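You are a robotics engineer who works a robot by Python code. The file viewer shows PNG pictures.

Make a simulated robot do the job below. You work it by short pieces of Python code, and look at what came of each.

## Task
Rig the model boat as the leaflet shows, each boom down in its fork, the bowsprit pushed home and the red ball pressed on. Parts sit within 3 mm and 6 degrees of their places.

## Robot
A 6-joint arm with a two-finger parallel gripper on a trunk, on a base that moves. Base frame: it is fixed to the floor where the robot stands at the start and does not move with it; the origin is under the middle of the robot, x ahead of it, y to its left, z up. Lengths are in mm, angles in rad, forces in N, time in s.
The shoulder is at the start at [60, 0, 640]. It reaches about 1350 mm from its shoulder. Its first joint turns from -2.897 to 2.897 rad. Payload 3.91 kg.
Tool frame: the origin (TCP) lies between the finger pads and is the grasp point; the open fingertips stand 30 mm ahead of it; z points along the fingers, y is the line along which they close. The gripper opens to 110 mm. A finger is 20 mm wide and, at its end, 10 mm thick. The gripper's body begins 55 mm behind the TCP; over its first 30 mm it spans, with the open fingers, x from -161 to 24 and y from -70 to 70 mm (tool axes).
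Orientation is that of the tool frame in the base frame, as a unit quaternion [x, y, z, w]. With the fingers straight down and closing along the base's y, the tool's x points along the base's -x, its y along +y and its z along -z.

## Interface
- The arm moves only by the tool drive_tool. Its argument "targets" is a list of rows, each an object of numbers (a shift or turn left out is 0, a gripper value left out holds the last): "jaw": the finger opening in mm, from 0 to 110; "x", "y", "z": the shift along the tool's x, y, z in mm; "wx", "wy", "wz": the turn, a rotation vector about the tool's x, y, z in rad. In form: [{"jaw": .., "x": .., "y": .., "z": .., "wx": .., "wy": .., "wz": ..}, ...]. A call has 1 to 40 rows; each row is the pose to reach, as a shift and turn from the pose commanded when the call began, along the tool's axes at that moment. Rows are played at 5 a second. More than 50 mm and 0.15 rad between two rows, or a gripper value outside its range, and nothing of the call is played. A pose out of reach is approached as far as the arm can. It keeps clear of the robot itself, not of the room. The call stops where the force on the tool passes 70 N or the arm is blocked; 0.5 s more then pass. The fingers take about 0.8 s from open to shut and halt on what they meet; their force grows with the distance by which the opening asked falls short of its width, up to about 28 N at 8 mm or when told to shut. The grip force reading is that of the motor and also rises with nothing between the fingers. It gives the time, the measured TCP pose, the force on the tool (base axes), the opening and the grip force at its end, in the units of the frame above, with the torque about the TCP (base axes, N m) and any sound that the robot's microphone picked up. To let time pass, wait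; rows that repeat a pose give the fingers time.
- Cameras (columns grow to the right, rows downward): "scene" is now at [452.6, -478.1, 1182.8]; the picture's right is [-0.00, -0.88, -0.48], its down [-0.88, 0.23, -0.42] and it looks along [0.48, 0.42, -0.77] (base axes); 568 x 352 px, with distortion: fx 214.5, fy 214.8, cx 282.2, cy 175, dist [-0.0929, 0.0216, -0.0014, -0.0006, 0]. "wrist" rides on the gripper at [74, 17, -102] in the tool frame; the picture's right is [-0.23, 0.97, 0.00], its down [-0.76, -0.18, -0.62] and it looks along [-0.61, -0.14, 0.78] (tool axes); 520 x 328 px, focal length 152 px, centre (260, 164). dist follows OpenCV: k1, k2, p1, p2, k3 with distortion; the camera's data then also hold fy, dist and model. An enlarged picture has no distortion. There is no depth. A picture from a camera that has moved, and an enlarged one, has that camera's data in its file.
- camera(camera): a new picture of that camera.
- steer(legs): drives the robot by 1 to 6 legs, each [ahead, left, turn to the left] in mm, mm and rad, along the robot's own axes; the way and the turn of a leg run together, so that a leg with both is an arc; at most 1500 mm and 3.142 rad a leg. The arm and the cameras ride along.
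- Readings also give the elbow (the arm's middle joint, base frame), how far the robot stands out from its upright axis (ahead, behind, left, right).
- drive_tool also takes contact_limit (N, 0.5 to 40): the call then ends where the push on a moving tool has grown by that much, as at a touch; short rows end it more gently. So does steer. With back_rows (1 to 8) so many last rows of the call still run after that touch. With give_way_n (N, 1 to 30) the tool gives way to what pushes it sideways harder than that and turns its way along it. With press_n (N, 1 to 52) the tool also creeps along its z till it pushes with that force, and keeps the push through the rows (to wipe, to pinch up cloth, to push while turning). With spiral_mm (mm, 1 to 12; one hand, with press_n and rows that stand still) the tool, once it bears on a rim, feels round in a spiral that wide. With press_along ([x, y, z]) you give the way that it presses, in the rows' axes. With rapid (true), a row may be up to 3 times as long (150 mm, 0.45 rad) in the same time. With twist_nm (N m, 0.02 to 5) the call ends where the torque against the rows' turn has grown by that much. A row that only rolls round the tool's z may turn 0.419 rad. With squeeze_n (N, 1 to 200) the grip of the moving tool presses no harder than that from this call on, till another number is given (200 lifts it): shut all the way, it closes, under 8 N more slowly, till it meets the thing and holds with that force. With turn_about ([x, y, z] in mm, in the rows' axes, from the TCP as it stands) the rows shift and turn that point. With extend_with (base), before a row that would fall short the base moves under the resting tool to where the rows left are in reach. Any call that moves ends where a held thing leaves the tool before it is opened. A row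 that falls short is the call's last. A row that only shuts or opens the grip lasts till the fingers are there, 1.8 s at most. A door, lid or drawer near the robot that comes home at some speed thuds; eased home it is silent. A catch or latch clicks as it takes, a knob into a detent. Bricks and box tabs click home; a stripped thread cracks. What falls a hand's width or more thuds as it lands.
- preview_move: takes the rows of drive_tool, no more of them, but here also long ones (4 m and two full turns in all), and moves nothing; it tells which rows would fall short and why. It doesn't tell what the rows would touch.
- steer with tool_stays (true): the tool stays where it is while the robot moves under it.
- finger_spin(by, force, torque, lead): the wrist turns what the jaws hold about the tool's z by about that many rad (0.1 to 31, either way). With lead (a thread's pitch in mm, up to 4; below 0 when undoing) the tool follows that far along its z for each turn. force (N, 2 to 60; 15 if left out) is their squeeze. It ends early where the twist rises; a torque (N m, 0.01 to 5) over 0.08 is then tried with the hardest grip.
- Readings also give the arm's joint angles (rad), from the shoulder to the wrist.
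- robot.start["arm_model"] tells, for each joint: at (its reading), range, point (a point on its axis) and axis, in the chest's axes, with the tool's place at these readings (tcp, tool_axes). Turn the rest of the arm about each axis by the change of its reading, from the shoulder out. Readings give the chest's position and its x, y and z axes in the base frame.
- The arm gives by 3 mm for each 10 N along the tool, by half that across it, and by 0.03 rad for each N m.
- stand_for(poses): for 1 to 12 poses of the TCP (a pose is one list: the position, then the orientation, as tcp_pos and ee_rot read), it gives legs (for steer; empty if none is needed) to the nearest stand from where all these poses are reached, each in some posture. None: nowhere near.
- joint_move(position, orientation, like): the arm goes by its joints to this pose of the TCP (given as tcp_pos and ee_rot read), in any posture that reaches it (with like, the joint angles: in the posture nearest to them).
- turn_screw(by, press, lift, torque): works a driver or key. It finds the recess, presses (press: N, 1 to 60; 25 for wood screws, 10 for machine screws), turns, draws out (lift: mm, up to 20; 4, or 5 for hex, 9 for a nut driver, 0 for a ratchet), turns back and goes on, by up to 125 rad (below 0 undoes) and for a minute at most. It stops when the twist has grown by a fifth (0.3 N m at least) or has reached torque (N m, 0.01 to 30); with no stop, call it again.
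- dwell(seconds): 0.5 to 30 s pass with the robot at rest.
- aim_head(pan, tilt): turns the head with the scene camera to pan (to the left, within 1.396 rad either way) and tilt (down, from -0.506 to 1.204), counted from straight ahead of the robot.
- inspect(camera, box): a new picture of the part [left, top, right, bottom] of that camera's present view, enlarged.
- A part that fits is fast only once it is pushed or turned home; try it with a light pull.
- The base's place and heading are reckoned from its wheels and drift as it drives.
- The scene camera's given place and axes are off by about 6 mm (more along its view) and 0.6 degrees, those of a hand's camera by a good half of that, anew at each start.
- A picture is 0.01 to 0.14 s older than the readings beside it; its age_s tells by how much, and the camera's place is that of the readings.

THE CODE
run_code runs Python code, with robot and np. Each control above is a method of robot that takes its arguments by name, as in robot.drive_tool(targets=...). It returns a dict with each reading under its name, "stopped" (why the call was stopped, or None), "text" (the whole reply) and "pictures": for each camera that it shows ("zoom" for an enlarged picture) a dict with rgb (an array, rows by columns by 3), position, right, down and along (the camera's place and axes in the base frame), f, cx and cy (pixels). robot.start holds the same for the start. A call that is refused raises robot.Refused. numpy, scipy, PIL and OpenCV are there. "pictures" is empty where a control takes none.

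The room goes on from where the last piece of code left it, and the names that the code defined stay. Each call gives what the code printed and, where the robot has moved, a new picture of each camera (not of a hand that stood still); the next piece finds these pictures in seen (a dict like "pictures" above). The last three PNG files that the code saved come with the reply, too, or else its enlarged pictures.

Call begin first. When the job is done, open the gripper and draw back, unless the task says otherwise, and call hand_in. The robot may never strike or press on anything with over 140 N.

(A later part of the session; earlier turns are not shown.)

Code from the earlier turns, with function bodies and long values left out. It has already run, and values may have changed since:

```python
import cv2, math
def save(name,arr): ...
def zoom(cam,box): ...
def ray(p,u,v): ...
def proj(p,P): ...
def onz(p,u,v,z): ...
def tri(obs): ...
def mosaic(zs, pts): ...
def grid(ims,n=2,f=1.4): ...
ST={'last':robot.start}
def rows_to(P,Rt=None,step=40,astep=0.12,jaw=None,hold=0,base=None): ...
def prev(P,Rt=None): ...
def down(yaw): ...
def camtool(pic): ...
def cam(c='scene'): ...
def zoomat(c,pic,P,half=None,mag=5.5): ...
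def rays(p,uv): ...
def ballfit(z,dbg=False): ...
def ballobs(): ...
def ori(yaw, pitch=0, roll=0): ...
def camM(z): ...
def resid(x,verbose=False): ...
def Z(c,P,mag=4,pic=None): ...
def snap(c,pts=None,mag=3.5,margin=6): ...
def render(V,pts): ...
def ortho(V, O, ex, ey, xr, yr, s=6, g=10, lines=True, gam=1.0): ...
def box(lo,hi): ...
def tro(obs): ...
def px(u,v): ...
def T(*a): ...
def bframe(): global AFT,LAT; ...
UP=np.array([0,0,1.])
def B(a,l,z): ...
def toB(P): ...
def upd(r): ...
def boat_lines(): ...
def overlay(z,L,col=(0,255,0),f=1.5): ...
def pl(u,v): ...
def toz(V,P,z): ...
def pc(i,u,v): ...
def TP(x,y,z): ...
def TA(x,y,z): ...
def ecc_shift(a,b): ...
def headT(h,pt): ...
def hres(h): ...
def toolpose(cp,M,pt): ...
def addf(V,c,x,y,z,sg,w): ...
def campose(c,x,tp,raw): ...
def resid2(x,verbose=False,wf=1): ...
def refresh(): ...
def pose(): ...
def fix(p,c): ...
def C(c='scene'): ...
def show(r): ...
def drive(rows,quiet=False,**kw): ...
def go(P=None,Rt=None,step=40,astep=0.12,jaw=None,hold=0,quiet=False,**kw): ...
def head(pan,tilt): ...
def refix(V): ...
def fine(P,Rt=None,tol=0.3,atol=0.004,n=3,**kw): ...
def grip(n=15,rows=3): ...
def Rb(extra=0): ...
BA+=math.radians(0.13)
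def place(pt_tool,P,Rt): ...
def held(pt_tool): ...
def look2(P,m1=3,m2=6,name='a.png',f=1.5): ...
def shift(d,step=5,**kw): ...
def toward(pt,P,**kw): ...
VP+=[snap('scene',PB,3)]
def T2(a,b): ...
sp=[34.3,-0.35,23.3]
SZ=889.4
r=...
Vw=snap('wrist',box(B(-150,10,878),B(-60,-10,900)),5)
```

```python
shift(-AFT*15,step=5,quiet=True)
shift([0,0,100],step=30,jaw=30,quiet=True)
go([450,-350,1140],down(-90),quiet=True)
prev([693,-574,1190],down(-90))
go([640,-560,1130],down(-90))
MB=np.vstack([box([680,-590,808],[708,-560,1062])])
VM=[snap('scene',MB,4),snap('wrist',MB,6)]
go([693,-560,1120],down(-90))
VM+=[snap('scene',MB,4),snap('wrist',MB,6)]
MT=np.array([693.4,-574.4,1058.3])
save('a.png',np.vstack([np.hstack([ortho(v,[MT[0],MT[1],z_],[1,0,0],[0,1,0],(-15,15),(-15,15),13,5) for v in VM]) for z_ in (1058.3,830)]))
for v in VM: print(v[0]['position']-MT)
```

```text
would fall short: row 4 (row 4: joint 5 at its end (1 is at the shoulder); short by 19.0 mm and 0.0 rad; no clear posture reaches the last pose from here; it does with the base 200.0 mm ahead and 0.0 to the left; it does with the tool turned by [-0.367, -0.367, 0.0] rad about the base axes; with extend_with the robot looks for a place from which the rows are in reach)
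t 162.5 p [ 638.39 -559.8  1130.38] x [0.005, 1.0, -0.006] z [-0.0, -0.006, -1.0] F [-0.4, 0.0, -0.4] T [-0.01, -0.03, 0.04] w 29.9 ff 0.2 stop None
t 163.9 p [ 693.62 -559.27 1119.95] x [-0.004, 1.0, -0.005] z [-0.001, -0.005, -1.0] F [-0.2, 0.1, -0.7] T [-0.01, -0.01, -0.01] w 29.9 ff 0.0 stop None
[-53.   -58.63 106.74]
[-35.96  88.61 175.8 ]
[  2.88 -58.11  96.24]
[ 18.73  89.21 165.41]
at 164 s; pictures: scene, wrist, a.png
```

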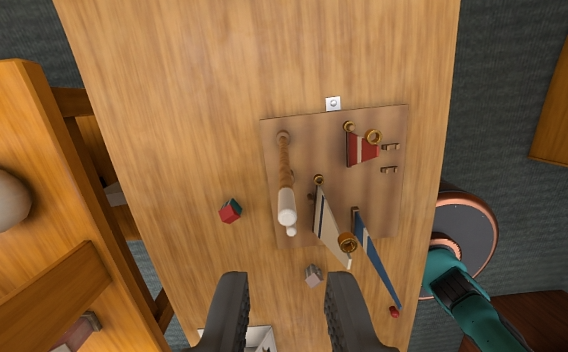

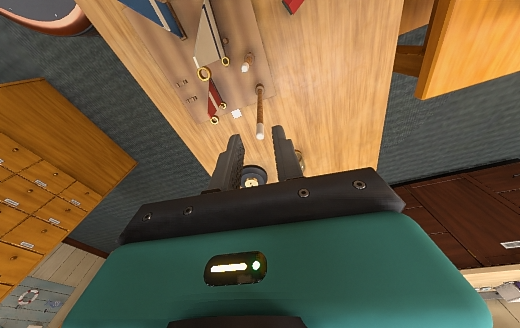

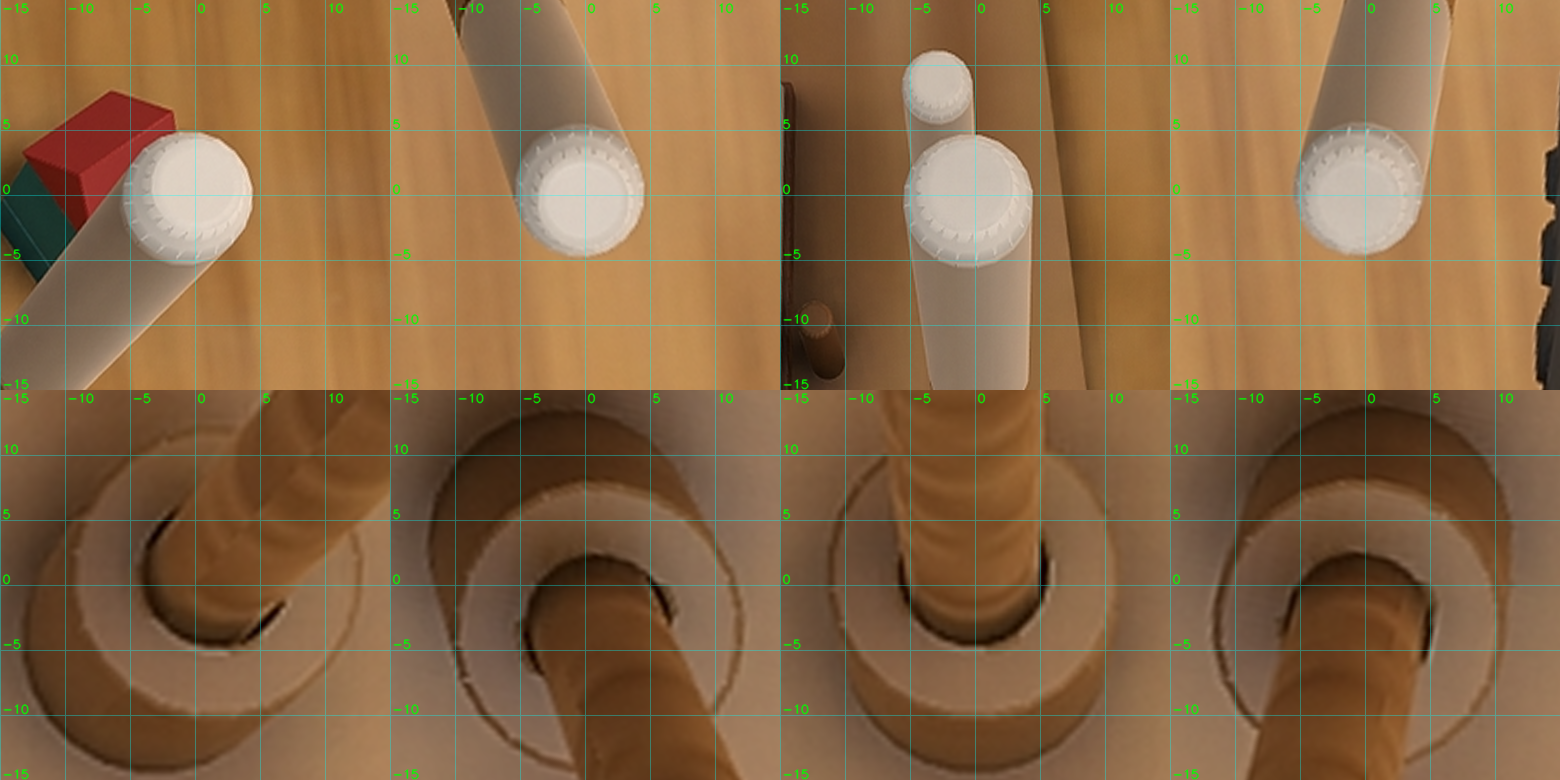

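```python
MT=MT+[-0.35,0.1,0.4]
Rm=down(-90)
go(MT+[0,0,40],Rm,step=15,jaw=24,quiet=True)
go(MT+[0,0.2,-8],Rm,step=8,contact_limit=3)
print(pose()[1].inv().apply(MT-pose()[0]))
```

```text
t 167.3 p [ 692.9  -575.06 1050.12] x [0.005, 1.0, -0.001] z [-0.003, -0.001, -1.0] F [0.2, -0.2, -0.5] T [0.04, 0.03, -0.04] w 24.1 ff 0.1 stop None
[ 0.75  0.12 -8.59]
at 167 s; pictures: scene, wrist
```

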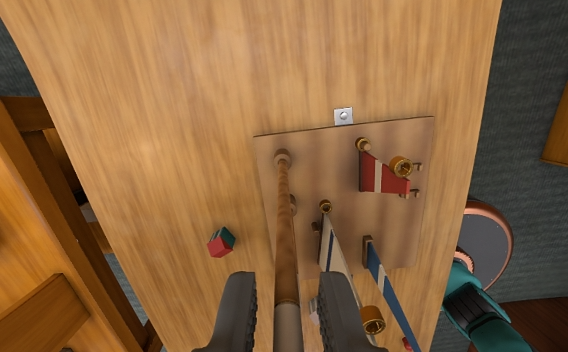

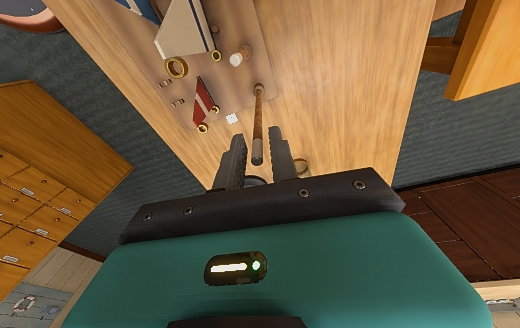

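```python
grip(22)
p,Rc=pose();mf=Rc.inv().apply(np.array([693.5,-575.2,809])-p);print(mf)
r=shift([0,0,45],step=4,contact_limit=6)
if not r['stopped']:
    shift([0,0,40],step=20)
    HB=np.array([TP(x,y,z) for x in(-8,8) for y in (-8,8) for z in (225,250)])
    VH=[snap('scene',HB,6),snap('wrist',HB,6)]
    save('a.png',np.hstack([ortho(v,TP(0,0,241),TA(1,0,0),TA(0,-1,0),(-15,15),(-15,15),20,5) for v in VH]))
```

```text
t 169.1 p [ 693.23 -575.48 1050.5 ] x [0.005, 1.0, 0.001] z [0.002, 0.001, -1.0] F [0.08, -0.1, 1.26] T [-0.06, 0.0, -0.05] w 9.2 ff 19.5 stop None
[ -0.01  -0.12 241.5 ]
t 172.3 p [ 692.3  -575.37 1095.1 ] x [0.004, 1.0, -0.001] z [0.001, -0.001, -1.0] F [0.1, 0.1, -0.3] T [0.02, -0.03, -0.01] w 9.2 ff 19.3 stop None
t 173.3 p [ 692.47 -575.23 1136.08] x [0.005, 1.0, -0.0] z [-0.001, -0.0, -1.0] F [0.2, 0.2, -0.4] T [-0.02, -0.01, 0.04] w 9.2 ff 19.1 stop None
at 173 s; pictures: scene, wrist, a.png
```

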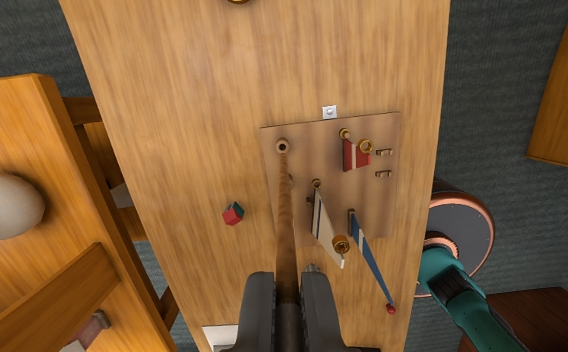

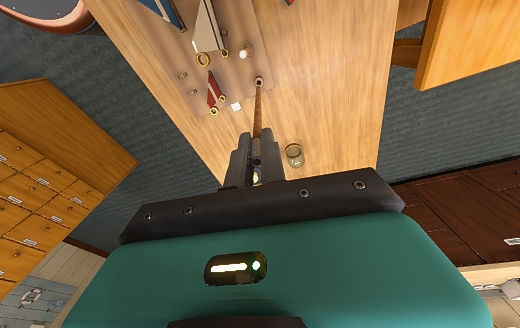

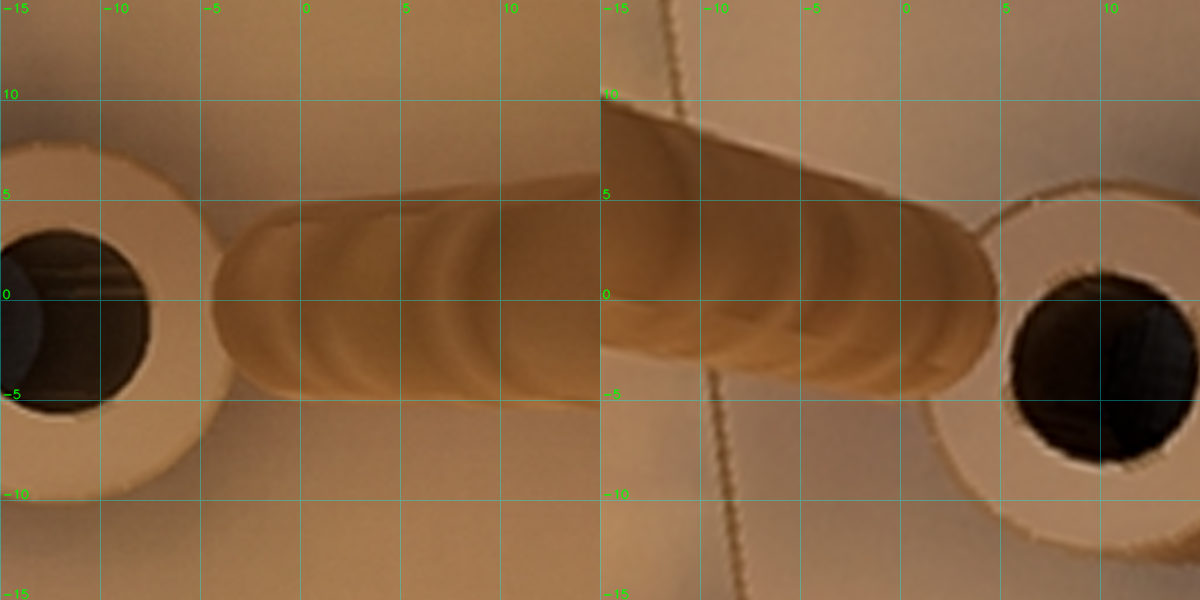

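```python
mf=[0.2,0,241]
go([655,-575,1175],Rm,step=20,quiet=True);print(TP(*mf))
go([625,-572,1190],Rm,step=20,quiet=True);print(TP(*mf))
go([460,-560,1200],Rm,step=30,quiet=True)
go([455,-100,1200],Rb(),step=35,quiet=True)
go(place(mf,B(0,0,945),Rb()),Rb(),step=25)
def sock(a0,zt=910,zf=None,pt=None,name='a.png',rng=12):
    bx=box(B(a0-12,12,zt-3),B(a0+12,-12,zt+12))
    Vs=[snap('scene',bx,6),snap('wrist',bx,6)]
    ims=[ortho(v,B(a0,0,zt),AFT,LAT,(-rng,rng),(-rng,rng),20,2 if rng<10 else 5) for v in Vs]
    if pt is not None:
        z_=TP(*pt)[2]+1.2;ims+=[ortho(v,B(a0,0,z_),AFT,LAT,(-rng,rng),(-rng,rng),20,2 if rng<10 else 5) for v in Vs]
    save(name,np.hstack(ims));return Vs
Vs=sock(0,pt=mf);print(held(mf))
```

```text
[ 656.95 -575.83  933.21]
[ 624.63 -571.41  949.05]
t 183.2 p [ 472.13   82.29 1185.74] x [0.175, 0.985, -0.001] z [-0.002, -0.0, -1.0] F [0.6, -0.4, 0.1] T [0.02, -0.01, 0.0] w 9.2 ff 18.3 stop None
[  0.46  -0.98 944.74]
at 183 s; pictures: scene, wrist, a.png
```

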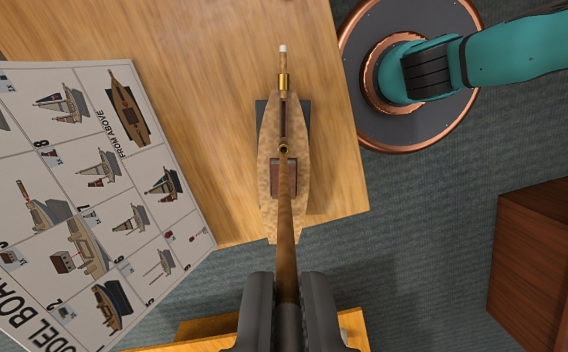

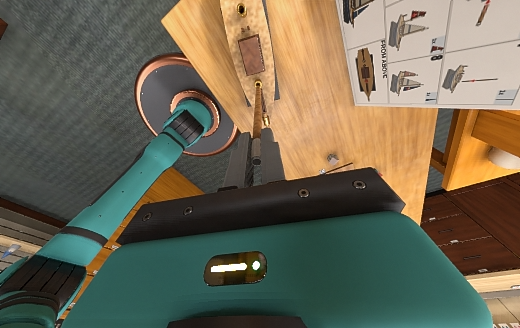

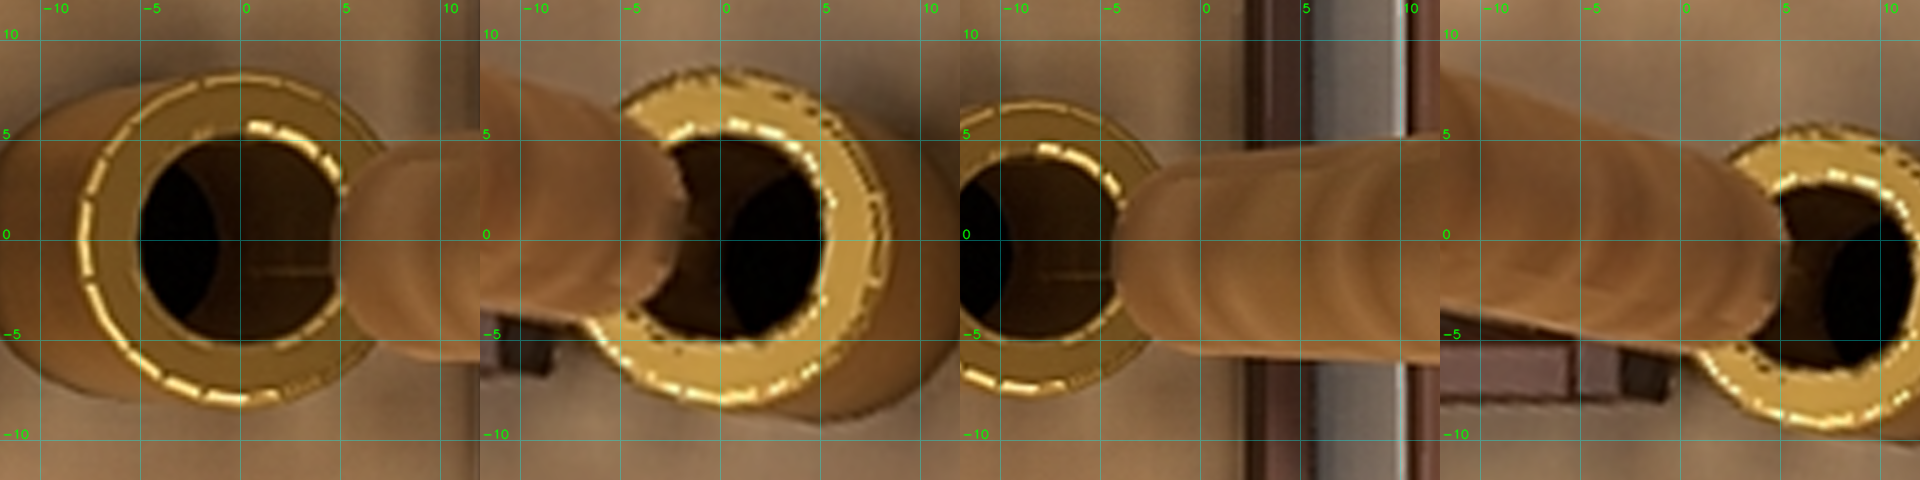

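```python
def centre(pt,P,tol=0.35,n=4,gain=0.8,**kw):
    for i in range(n):
        e=np.array(P)-TP(*pt)
        if np.linalg.norm(e[:2])<tol and abs(e[2])<0.8: break
        r=shift(e*gain,step=2,hold=2,quiet=True,**kw);print(' ',held(pt))
        if r['stopped']: break
toward(mf,B(0.1,0.1,914),step=6,contact_limit=3);print(held(mf))
centre(mf,B(0.1,0.1,912))
Vs=sock(0,pt=mf);print(held(mf))
```

```text
t 185.8 p [ 470.61   79.62 1154.48] x [0.175, 0.985, -0.003] z [-0.002, -0.003, -1.0] F [-0.5, 0.8, -0.7] T [-0.03, 0.02, 0.02] w 9.2 ff 19.0 stop None
[ -2.95  -0.16 913.48]
  [ -0.67   0.29 912.33]
  [  0.26   0.22 912.15]
[  0.26   0.22 912.15]
at 188 s; pictures: scene, wrist, a.png
```

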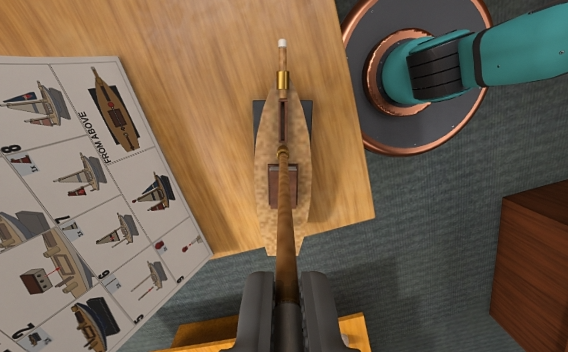

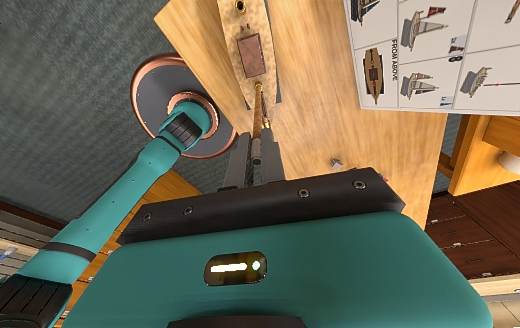

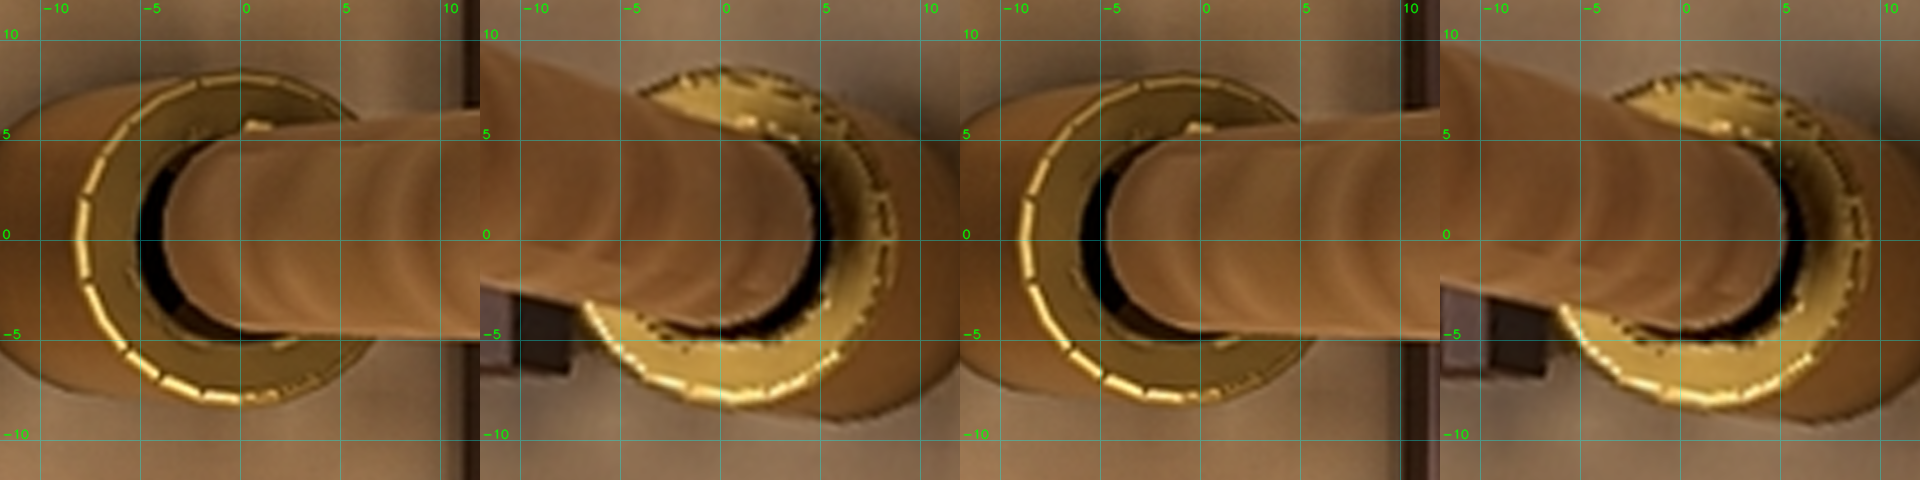

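```python
r=shift([0,0,-7],step=1,contact_limit=3,hold=1);print(held(mf))
if not r['stopped']:
    r=shift([0,0,-27],step=1.5,contact_limit=4,hold=2);print(held(mf))
Vs=sock(0)
```

```text
t 190.6 p [ 471.76   82.99 1145.79] x [0.175, 0.985, -0.004] z [-0.003, -0.004, -1.0] F [0.1, -0.3, -0.4] T [0.0, 0.01, -0.03] w 9.2 ff 19.4 stop None
[  0.29  -0.47 904.79]
t 195.1 p [ 471.53   83.11 1122.53] x [0.175, 0.985, -0.006] z [-0.001, -0.006, -1.0] F [-0.7, -0.7, 1.3] T [-0.02, -0.01, 0.02] w 9.1 ff 19.6 stop stopped in row 20: the force on the tool changed by as much as was asked; the commanded pose now lies on the row's line, as far along as the tool got
[ -0.14  -0.85 881.53]
at 195 s; pictures: scene, wrist, a.png
```

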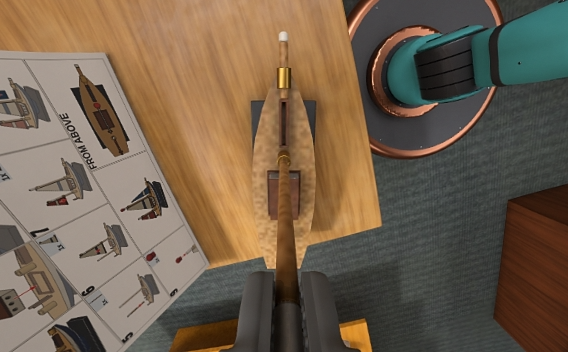

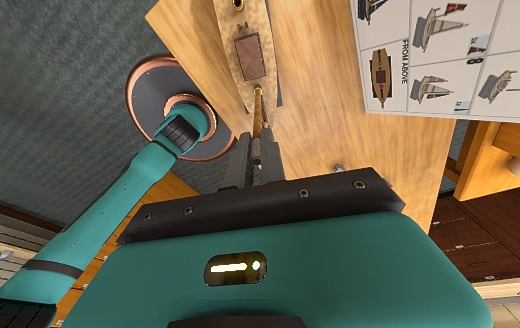

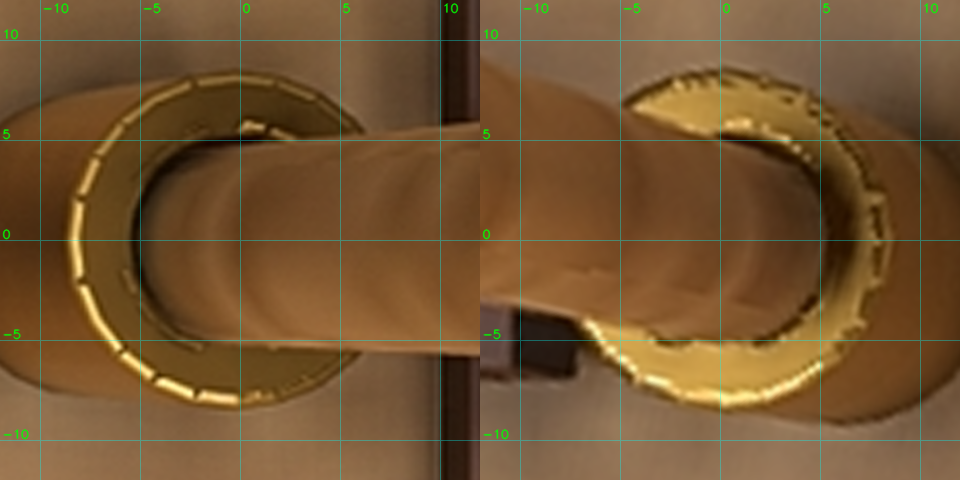

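```python
drive([{'jaw':14},{'jaw':20},{'jaw':28},{'jaw':28}])
shift([0,0,85],step=15)
TB=box(B(-15,15,1100),B(15,-15,1135))
Vt=[snap('scene',TB,4),snap('wrist',TB,6)]
a1=np.hstack([ortho(v,B(0,0,1131),AFT,LAT,(-15,15),(-15,15),13,5) for v in Vt])
go([480,-250,1210],down(-45),quiet=True)
go([670,-510,1100],down(0),quiet=True)
go([686,-510,1045],down(0),step=20)
MT2=np.array([685.8,-510.4,978.1])
MB=box(MT2+[-12,-12,-140],MT2+[12,12,3])
VM=[snap('scene',MB,4),snap('wrist',MB,6)]
save('a.png',np.vstack([np.hstack([ortho(v,[MT2[0],MT2[1],z_],[1,0,0],[0,1,0],(-15,15),(-15,15),13,5) for z_ in (978.1,840) for v in VM]),np.hstack([a1,a1*0])]))
for v in VM: print(v[0]['position']-MT2)
```

```text
t 196.4 p [ 471.85   83.08 1122.42] x [0.175, 0.985, -0.008] z [-0.003, -0.007, -1.0] F [0.05, -0.03, -0.07] T [-0.03, -0.02, 0.0] w 28.2 ff 0.0 stop None
t 198.6 p [ 471.55   83.38 1207.42] x [0.175, 0.985, -0.008] z [-0.003, -0.007, -1.0] F [-0.3, 0.8, 0.6] T [0.03, 0.0, -0.01] w 28.2 ff 0.0 stop None
t 205.3 p [ 686.03 -508.96 1044.49] x [-1.0, 0.001, -0.0] z [0.0, -0.004, -1.0] F [-0.5, -0.3, 0.5] T [-0.03, 0.01, 0.0] w 28.2 ff 0.1 stop None
[ 73.64   3.9  100.64]
[-73.3   20.62 170.43]
at 205 s; pictures: scene, wrist, a.png
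```

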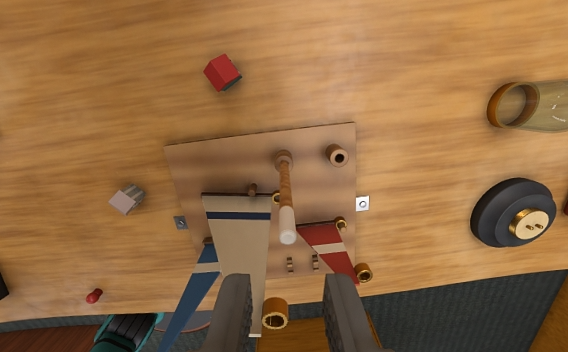

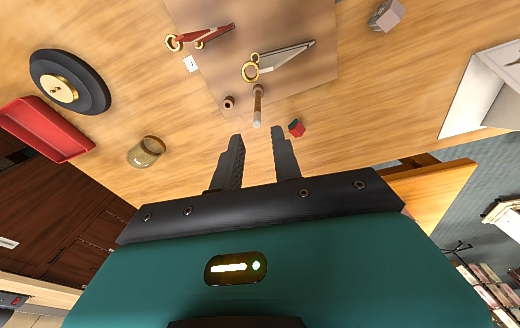

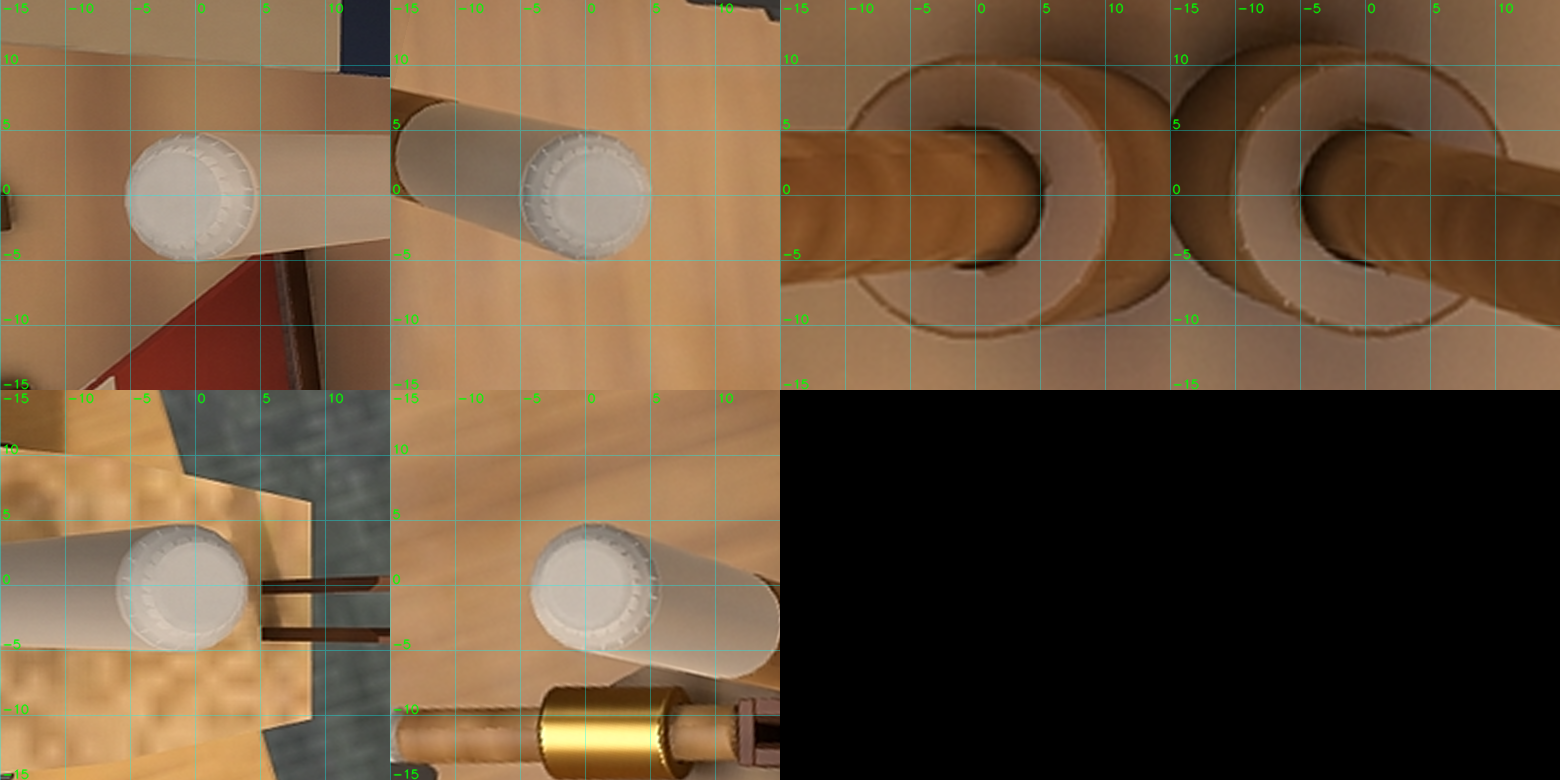

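```python
MT2=MT2+[0,-0.1,1.0];Rm=down(0)
go(MT2+[0,0,36],Rm,step=12,jaw=22,quiet=True)
go(MT2+[0,0.2,-7],Rm,step=8,contact_limit=3)
e=pose()[1].inv().apply(MT2-pose()[0]);print(e)
if abs(e[1]+0.2)>0.7: shift(TA(e[0],e[1]+0.2,0),hold=2)
grip(22)
p,Rc=pose();mf=Rc.inv().apply(np.array([685.8,-510.6,809.5])-p);print(mf)
r=shift([0,0,45],step=4,contact_limit=6)
if not r['stopped']:
    shift([0,0,60],step=20)
    HB=np.array([TP(x,y,z) for x in(-8,8) for y in (-8,8) for z in (145,170)])
    VH=[snap('scene',HB,6),snap('wrist',HB,6)]
    save('a.png',np.hstack([ortho(v,TP(0,0,161),TA(1,0,0),TA(0,-1,0),(-15,15),(-15,15),20,5) for v in VH]))
```

```text
t 208.6 p [ 686.06 -509.91  971.66] x [-1.0, 0.001, 0.002] z [-0.002, 0.006, -1.0] F [0.0, 0.4, 0.8] T [-0.01, 0.01, 0.01] w 22.2 ff 0.0 stop None
[ 0.27 -0.54 -7.44]
t 210.2 p [ 685.83 -509.91  971.89] x [-1.0, 0.001, -0.0] z [0.0, 0.006, -1.0] F [0.04, -0.1, 1.45] T [-0.01, 0.01, -0.02] w 9.2 ff 18.6 stop None
[  0.05  -1.65 162.39]
t 213.3 p [ 685.61 -508.69 1017.08] x [-1.0, 0.001, -0.003] z [0.003, 0.003, -1.0] F [-0.5, 0.0, -0.1] T [-0.05, -0.01, -0.02] w 9.2 ff 19.0 stop None
t 214.5 p [ 686.13 -509.66 1076.89] x [-1.0, 0.001, -0.0] z [0.0, 0.008, -1.0] F [-0.6, -0.1, -0.3] T [-0.02, 0.0, -0.02] w 9.2 ff 18.5 stop None
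at 214 s; pictures: scene, wrist, a.png
```

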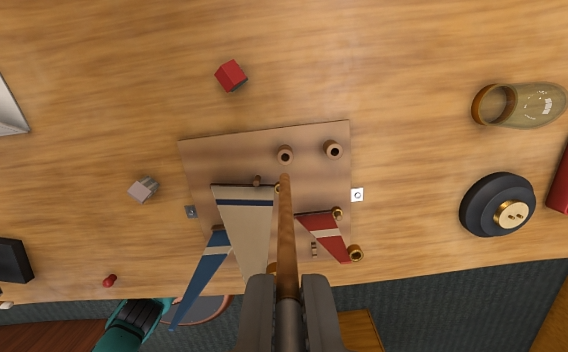

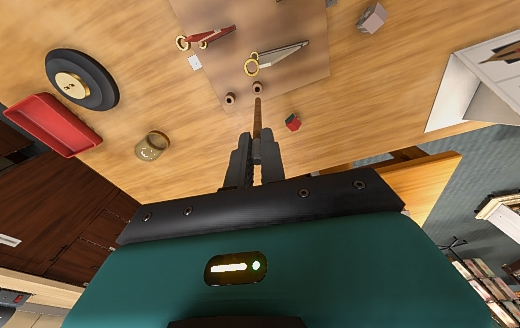

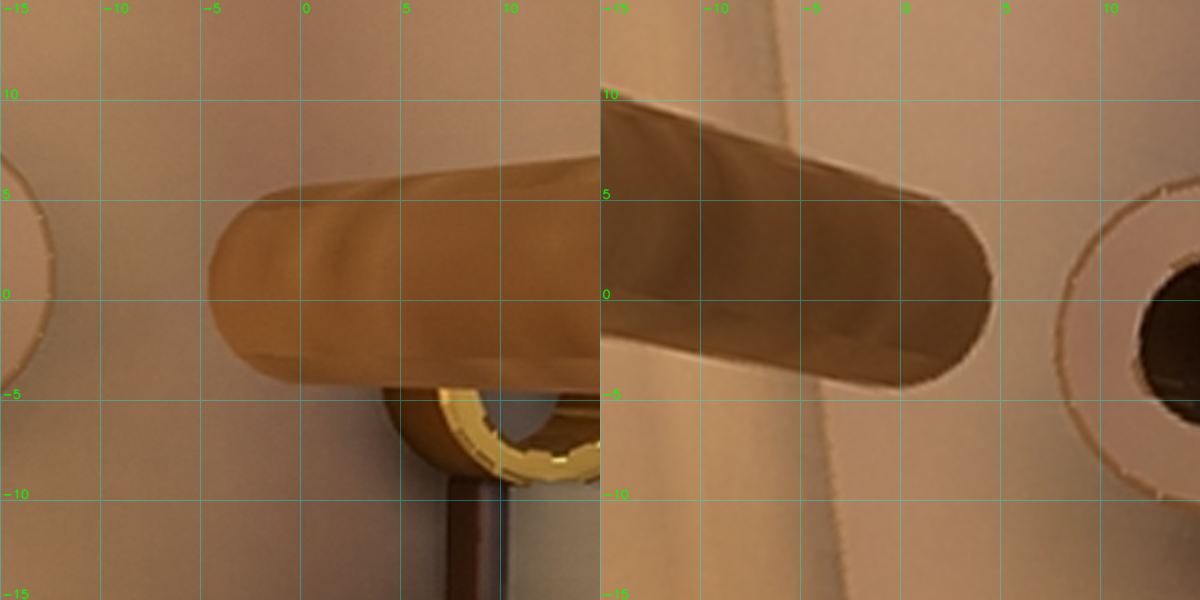

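```python
mf=[0,-0.6,161.2]
Rm=down(-math.degrees(BA))
go([686,-510,1185],down(0),step=30,quiet=True)
go([520,-400,1225],Rm,step=35,quiet=True)
go([385,-50,1225],Rm,step=40,quiet=True)
go([400,215,1225],Rm,step=40,quiet=True)
go(place(mf,B(123.7,0,1060),Rm),Rm,step=25)
go(place(mf,B(123.7,0,950),Rm),Rm,step=20)
Vs=sock(123.7,pt=mf);print(held(mf))
```

```text
t 225.4 p [ 491.16  204.64 1222.67] x [-0.986, 0.169, -0.004] z [0.004, -0.001, -1.0] F [0.3, 0.3, 0.7] T [0.0, 0.0, 0.02] w 9.2 ff 19.3 stop None
t 227.5 p [ 491.51  205.21 1109.73] x [-0.985, 0.174, 0.003] z [-0.002, 0.003, -1.0] F [0.6, 0.4, -0.5] T [0.0, 0.04, 0.0] w 9.2 ff 18.5 stop None
[124.72   0.75 948.53]
at 227 s; pictures: scene, wrist, a.png
```

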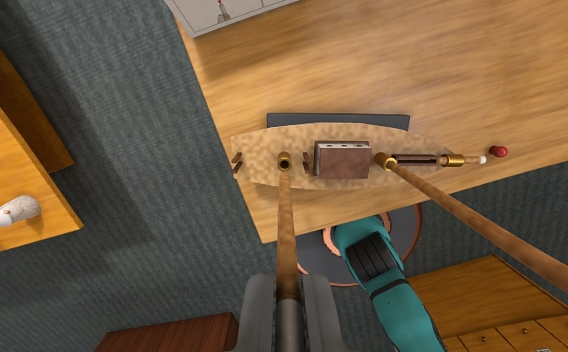

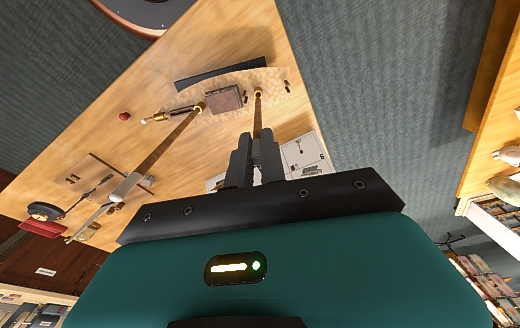

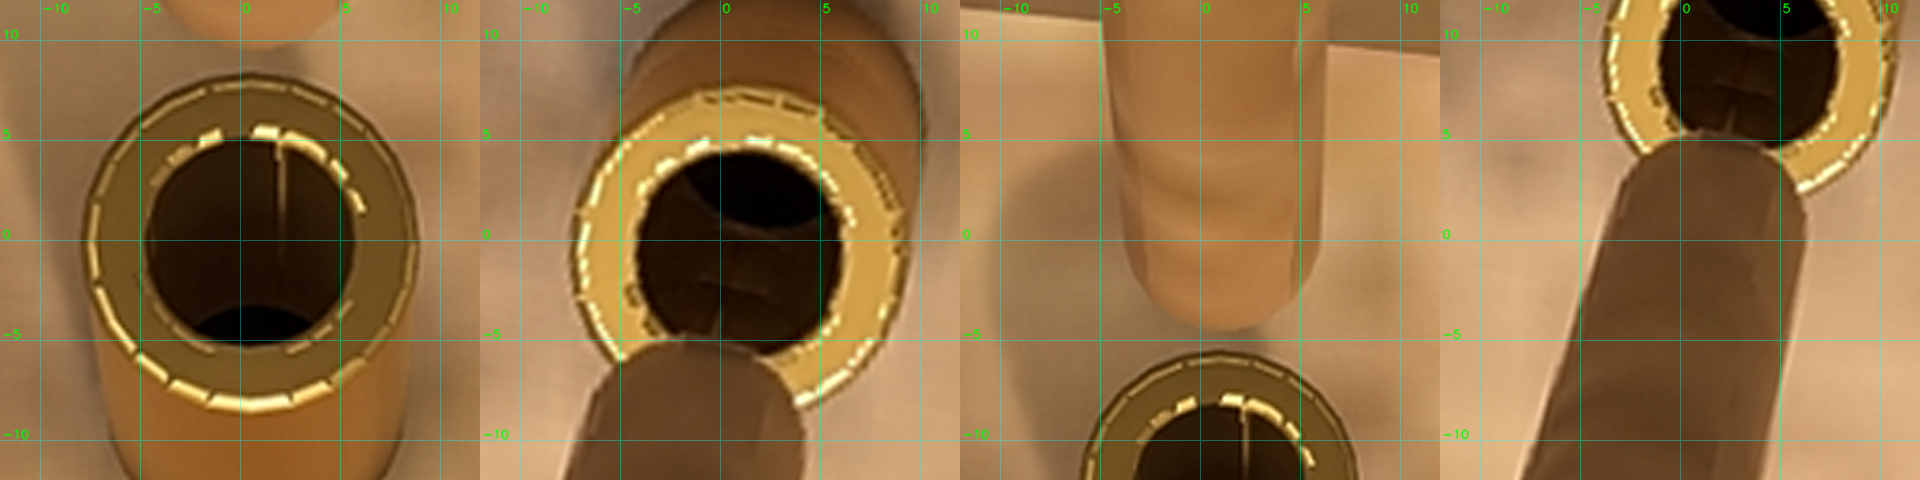

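```python
tg=(124.15,-0.15)
toward(mf,B(*tg,915),step=6,contact_limit=3);print(held(mf))
centre(mf,B(*tg,912))
Vs=sock(123.7,pt=mf);print(held(mf))
e=np.linalg.norm(held(mf)[:2]-tg)
if e<0.6:
    r=shift([0,0,-7],step=1,contact_limit=3,hold=1);print(held(mf))
    if not r['stopped']:
        r=shift([0,0,-27],step=1.5,contact_limit=4,hold=2);print(held(mf))
```

```text
t 230.2 p [ 490.22  203.08 1076.77] x [-0.985, 0.175, 0.006] z [-0.005, 0.005, -1.0] F [-0.6, -0.9, 0.1] T [-0.02, 0.0, -0.04] w 9.2 ff 19.0 stop None
[122.55   2.17 915.57]
  [122.77  -0.2  912.58]
  [124.48  -0.97 912.13]
  [123.77   0.09 911.56]
  [124.97   0.09 912.22]
[124.97   0.09 912.22]
at 236 s; pictures: scene, wrist, a.png
```

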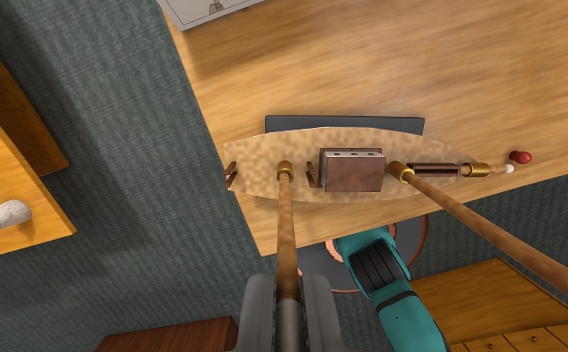

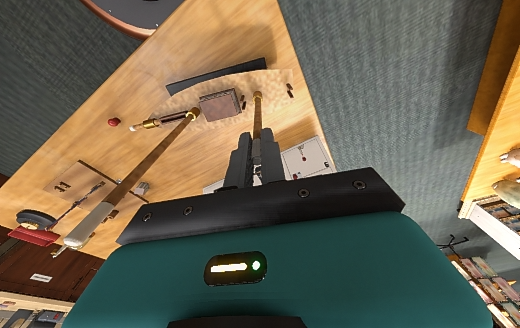

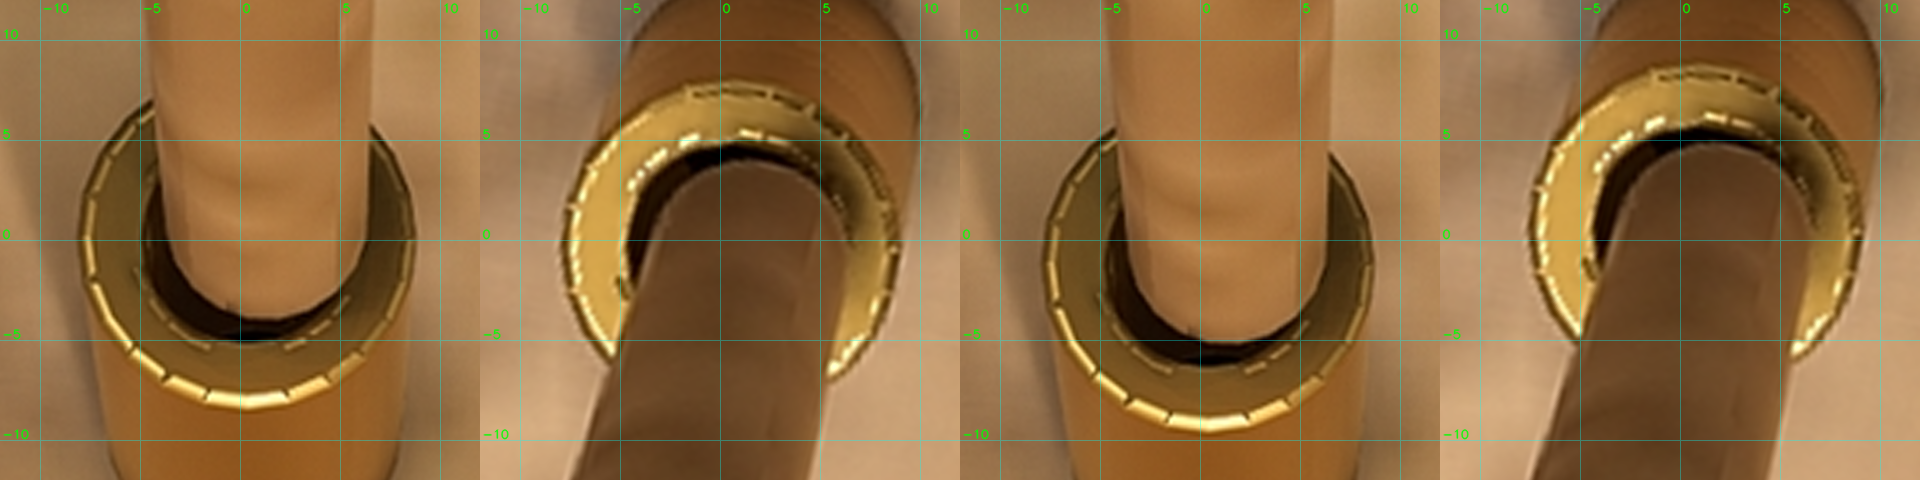

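```python
r=shift(-0.7*AFT+[0,0,-1],step=1,contact_limit=3,hold=1);print(held(mf))
r=shift([0,0,-6],step=0.8,contact_limit=3,hold=1);print(held(mf))
if not r['stopped']:
    r=shift([0,0,-27],step=1.5,contact_limit=4,hold=2);print(held(mf))
Vs=sock(123.7)
```

```text
t 237.0 p [ 492.29  204.87 1073.11] x [-0.985, 0.174, 0.003] z [-0.003, -0.001, -1.0] F [0.6, 0.0, 0.1] T [0.0, 0.03, 0.01] w 9.2 ff 19.0 stop None
[123.93  -0.11 911.91]
t 239.4 p [ 492.04  204.21 1067.2 ] x [-0.985, 0.174, 0.001] z [-0.001, 0.001, -1.0] F [-0.7, 0.0, -0.6] T [0.05, 0.03, 0.01] w 9.2 ff 19.2 stop None
[123.52  -0.22 906.  ]
t 243.7 p [ 492.58  204.67 1043.92] x [-0.985, 0.173, 0.007] z [-0.006, 0.004, -1.0] F [-0.4, -0.7, 1.1] T [-0.11, 0.04, 0.0] w 9.2 ff 19.1 stop stopped in row 19: the force on the tool changed by as much as was asked; the commanded pose now lies on the row's line, as far along as the tool got
[124.34   0.22 882.72]
at 244 s; pictures: scene, wrist, a.png
```

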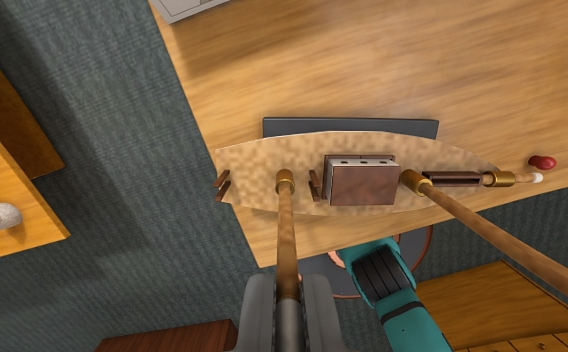

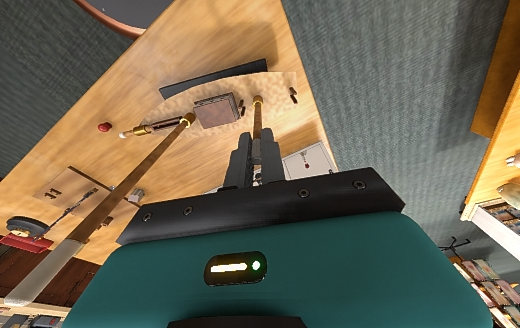

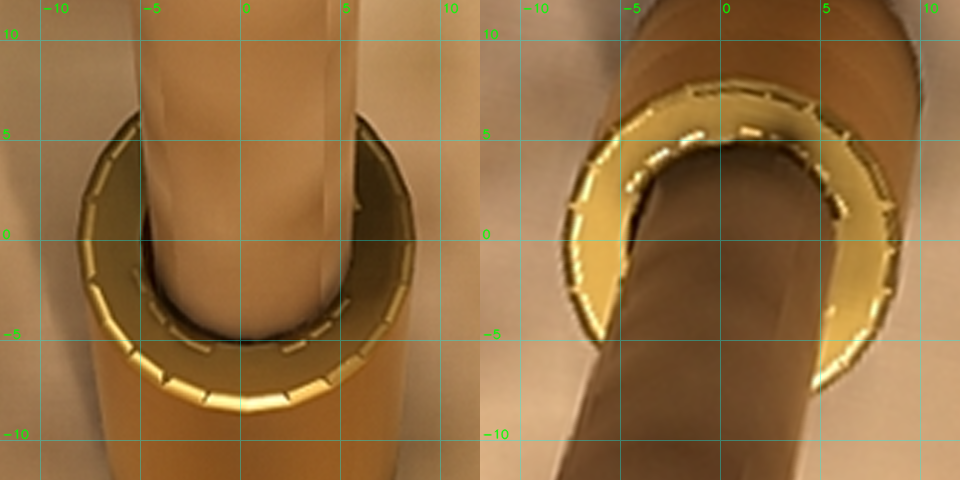

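```python
drive([{'jaw':14},{'jaw':20},{'jaw':28},{'jaw':28}])
shift([0,0,70],step=15)
TB=box(B(108,15,1030),B(138,-15,1055))
Vt=[snap('scene',TB,4),snap('wrist',TB,6)]
save('a.png',np.hstack([ortho(v,B(123.7,0,1051.5),AFT,LAT,(-15,15),(-15,15),13,5) for v in Vt]))
shift([0,0,100],step=25)
print(ST['last']['joint angles'])
for z_ in (1280,1300,1320,1340): print(z_);prev(B(21.5,0,z_),Rb())
```

```text
t 244.9 p [ 492.08  204.12 1043.69] x [-0.985, 0.173, -0.0] z [0.0, -0.0, -1.0] F [-0.01, -0.08, 0.15] T [-0.01, 0.0, 0.01] w 28.0 ff 0.1 stop None
t 246.5 p [ 492.98  204.72 1114.46] x [-0.985, 0.173, -0.001] z [0.001, -0.0, -1.0] F [0.3, -0.2, -0.2] T [-0.01, 0.02, -0.03] w 28.0 ff 0.1 stop None
t 248.0 p [ 492.9   204.53 1214.03] x [-0.985, 0.173, -0.001] z [0.001, -0.0, -1.0] F [-0.1, -0.1, 0.2] T [0.02, 0.0, 0.0] w 28.0 ff 0.0 stop None
[-0.443, -0.145, 0.0, 1.452, 0.0, 1.833, 0.616]
1280
every row is in reach
1300
every row is in reach
1320
would fall short: row 6 (row 6: joint 5 at its end (1 is at the shoulder); short by 20.0 mm and 0.192 rad; no clear posture reaches the last pose from here; it does with the tool turned by [0.262, -0.052, 0.0] rad about the base axes; with extend_with the robot looks for a place from which the rows are in reach)
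1340
would fall short: row 5, 6 (row 5: joint 5 at its end (1 is at the shoulder); short by 16.0 mm and 0.14 rad; no clear posture reaches the last pose from here; it does with the tool turned by [0.262, -0.052, 0.0] rad about the base axes; with extend_with the robot looks for a place from which the rows are in reach)
at 248 s; pictures: scene, wrist, a.png
```

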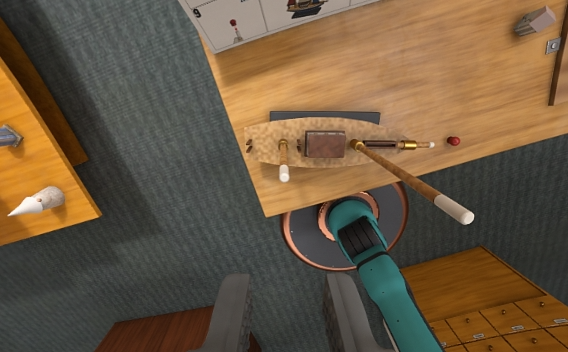

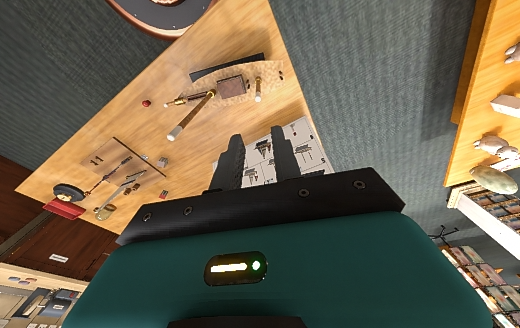

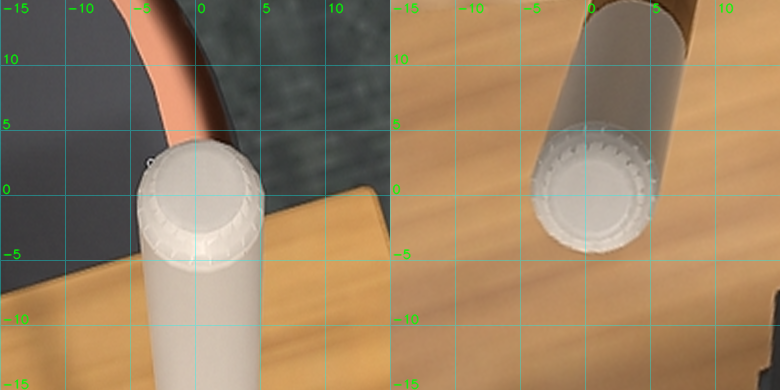

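```python
go([470,-150,1220],down(30),quiet=True)
go([600,-440,1110],down(90),quiet=True)
print(ST['last']['stands out'],ST['last']['joint angles'])
SBX=box([622,-515,808],[642,-392,1002])
VM=[snap('scene',SBX,4),snap('wrist',SBX,5)]
go([632,-465,1065],down(90),step=20)
print(ST['last']['stands out'])
VM+=[snap('scene',SBX,4),snap('wrist',SBX,5)]
RC=np.array([632.2,-503.3,0])
save('a.png',np.vstack([np.hstack([ortho(v,RC+[0,0,z_],[0,1,0],[-1,0,0],(-12,26),(-12,12),12,5) for v in VM]) for z_ in (999.7,989.4,820)]))
save('b.png',ortho(VP[2],RC,[0,1,0],UP,(-15,115),(800,1010),5,10))
for v in VM: print(v[0]['position']-RC)
```

```text
[661.0, 305.0, 305.0, 542.0] [0.686, 0.183, 0.0, 1.281, 0.002, 1.676, -2.26]
t 255.5 p [ 633.48 -464.15 1065.13] x [0.001, -1.0, -0.001] z [-0.002, 0.001, -1.0] F [0.2, 0.4, -0.1] T [-0.03, 0.01, -0.02] w 28.0 ff 0.0 stop None
[692.0, 305.0, 305.0, 565.0]
[ -34.68  135.62 1144.25]
[ -50.44  -11.56 1213.75]
[  -1.08  112.53 1099.46]
[ -17.15  -34.49 1169.22]
at 256 s; pictures: scene, wrist, a.png, b.png
```

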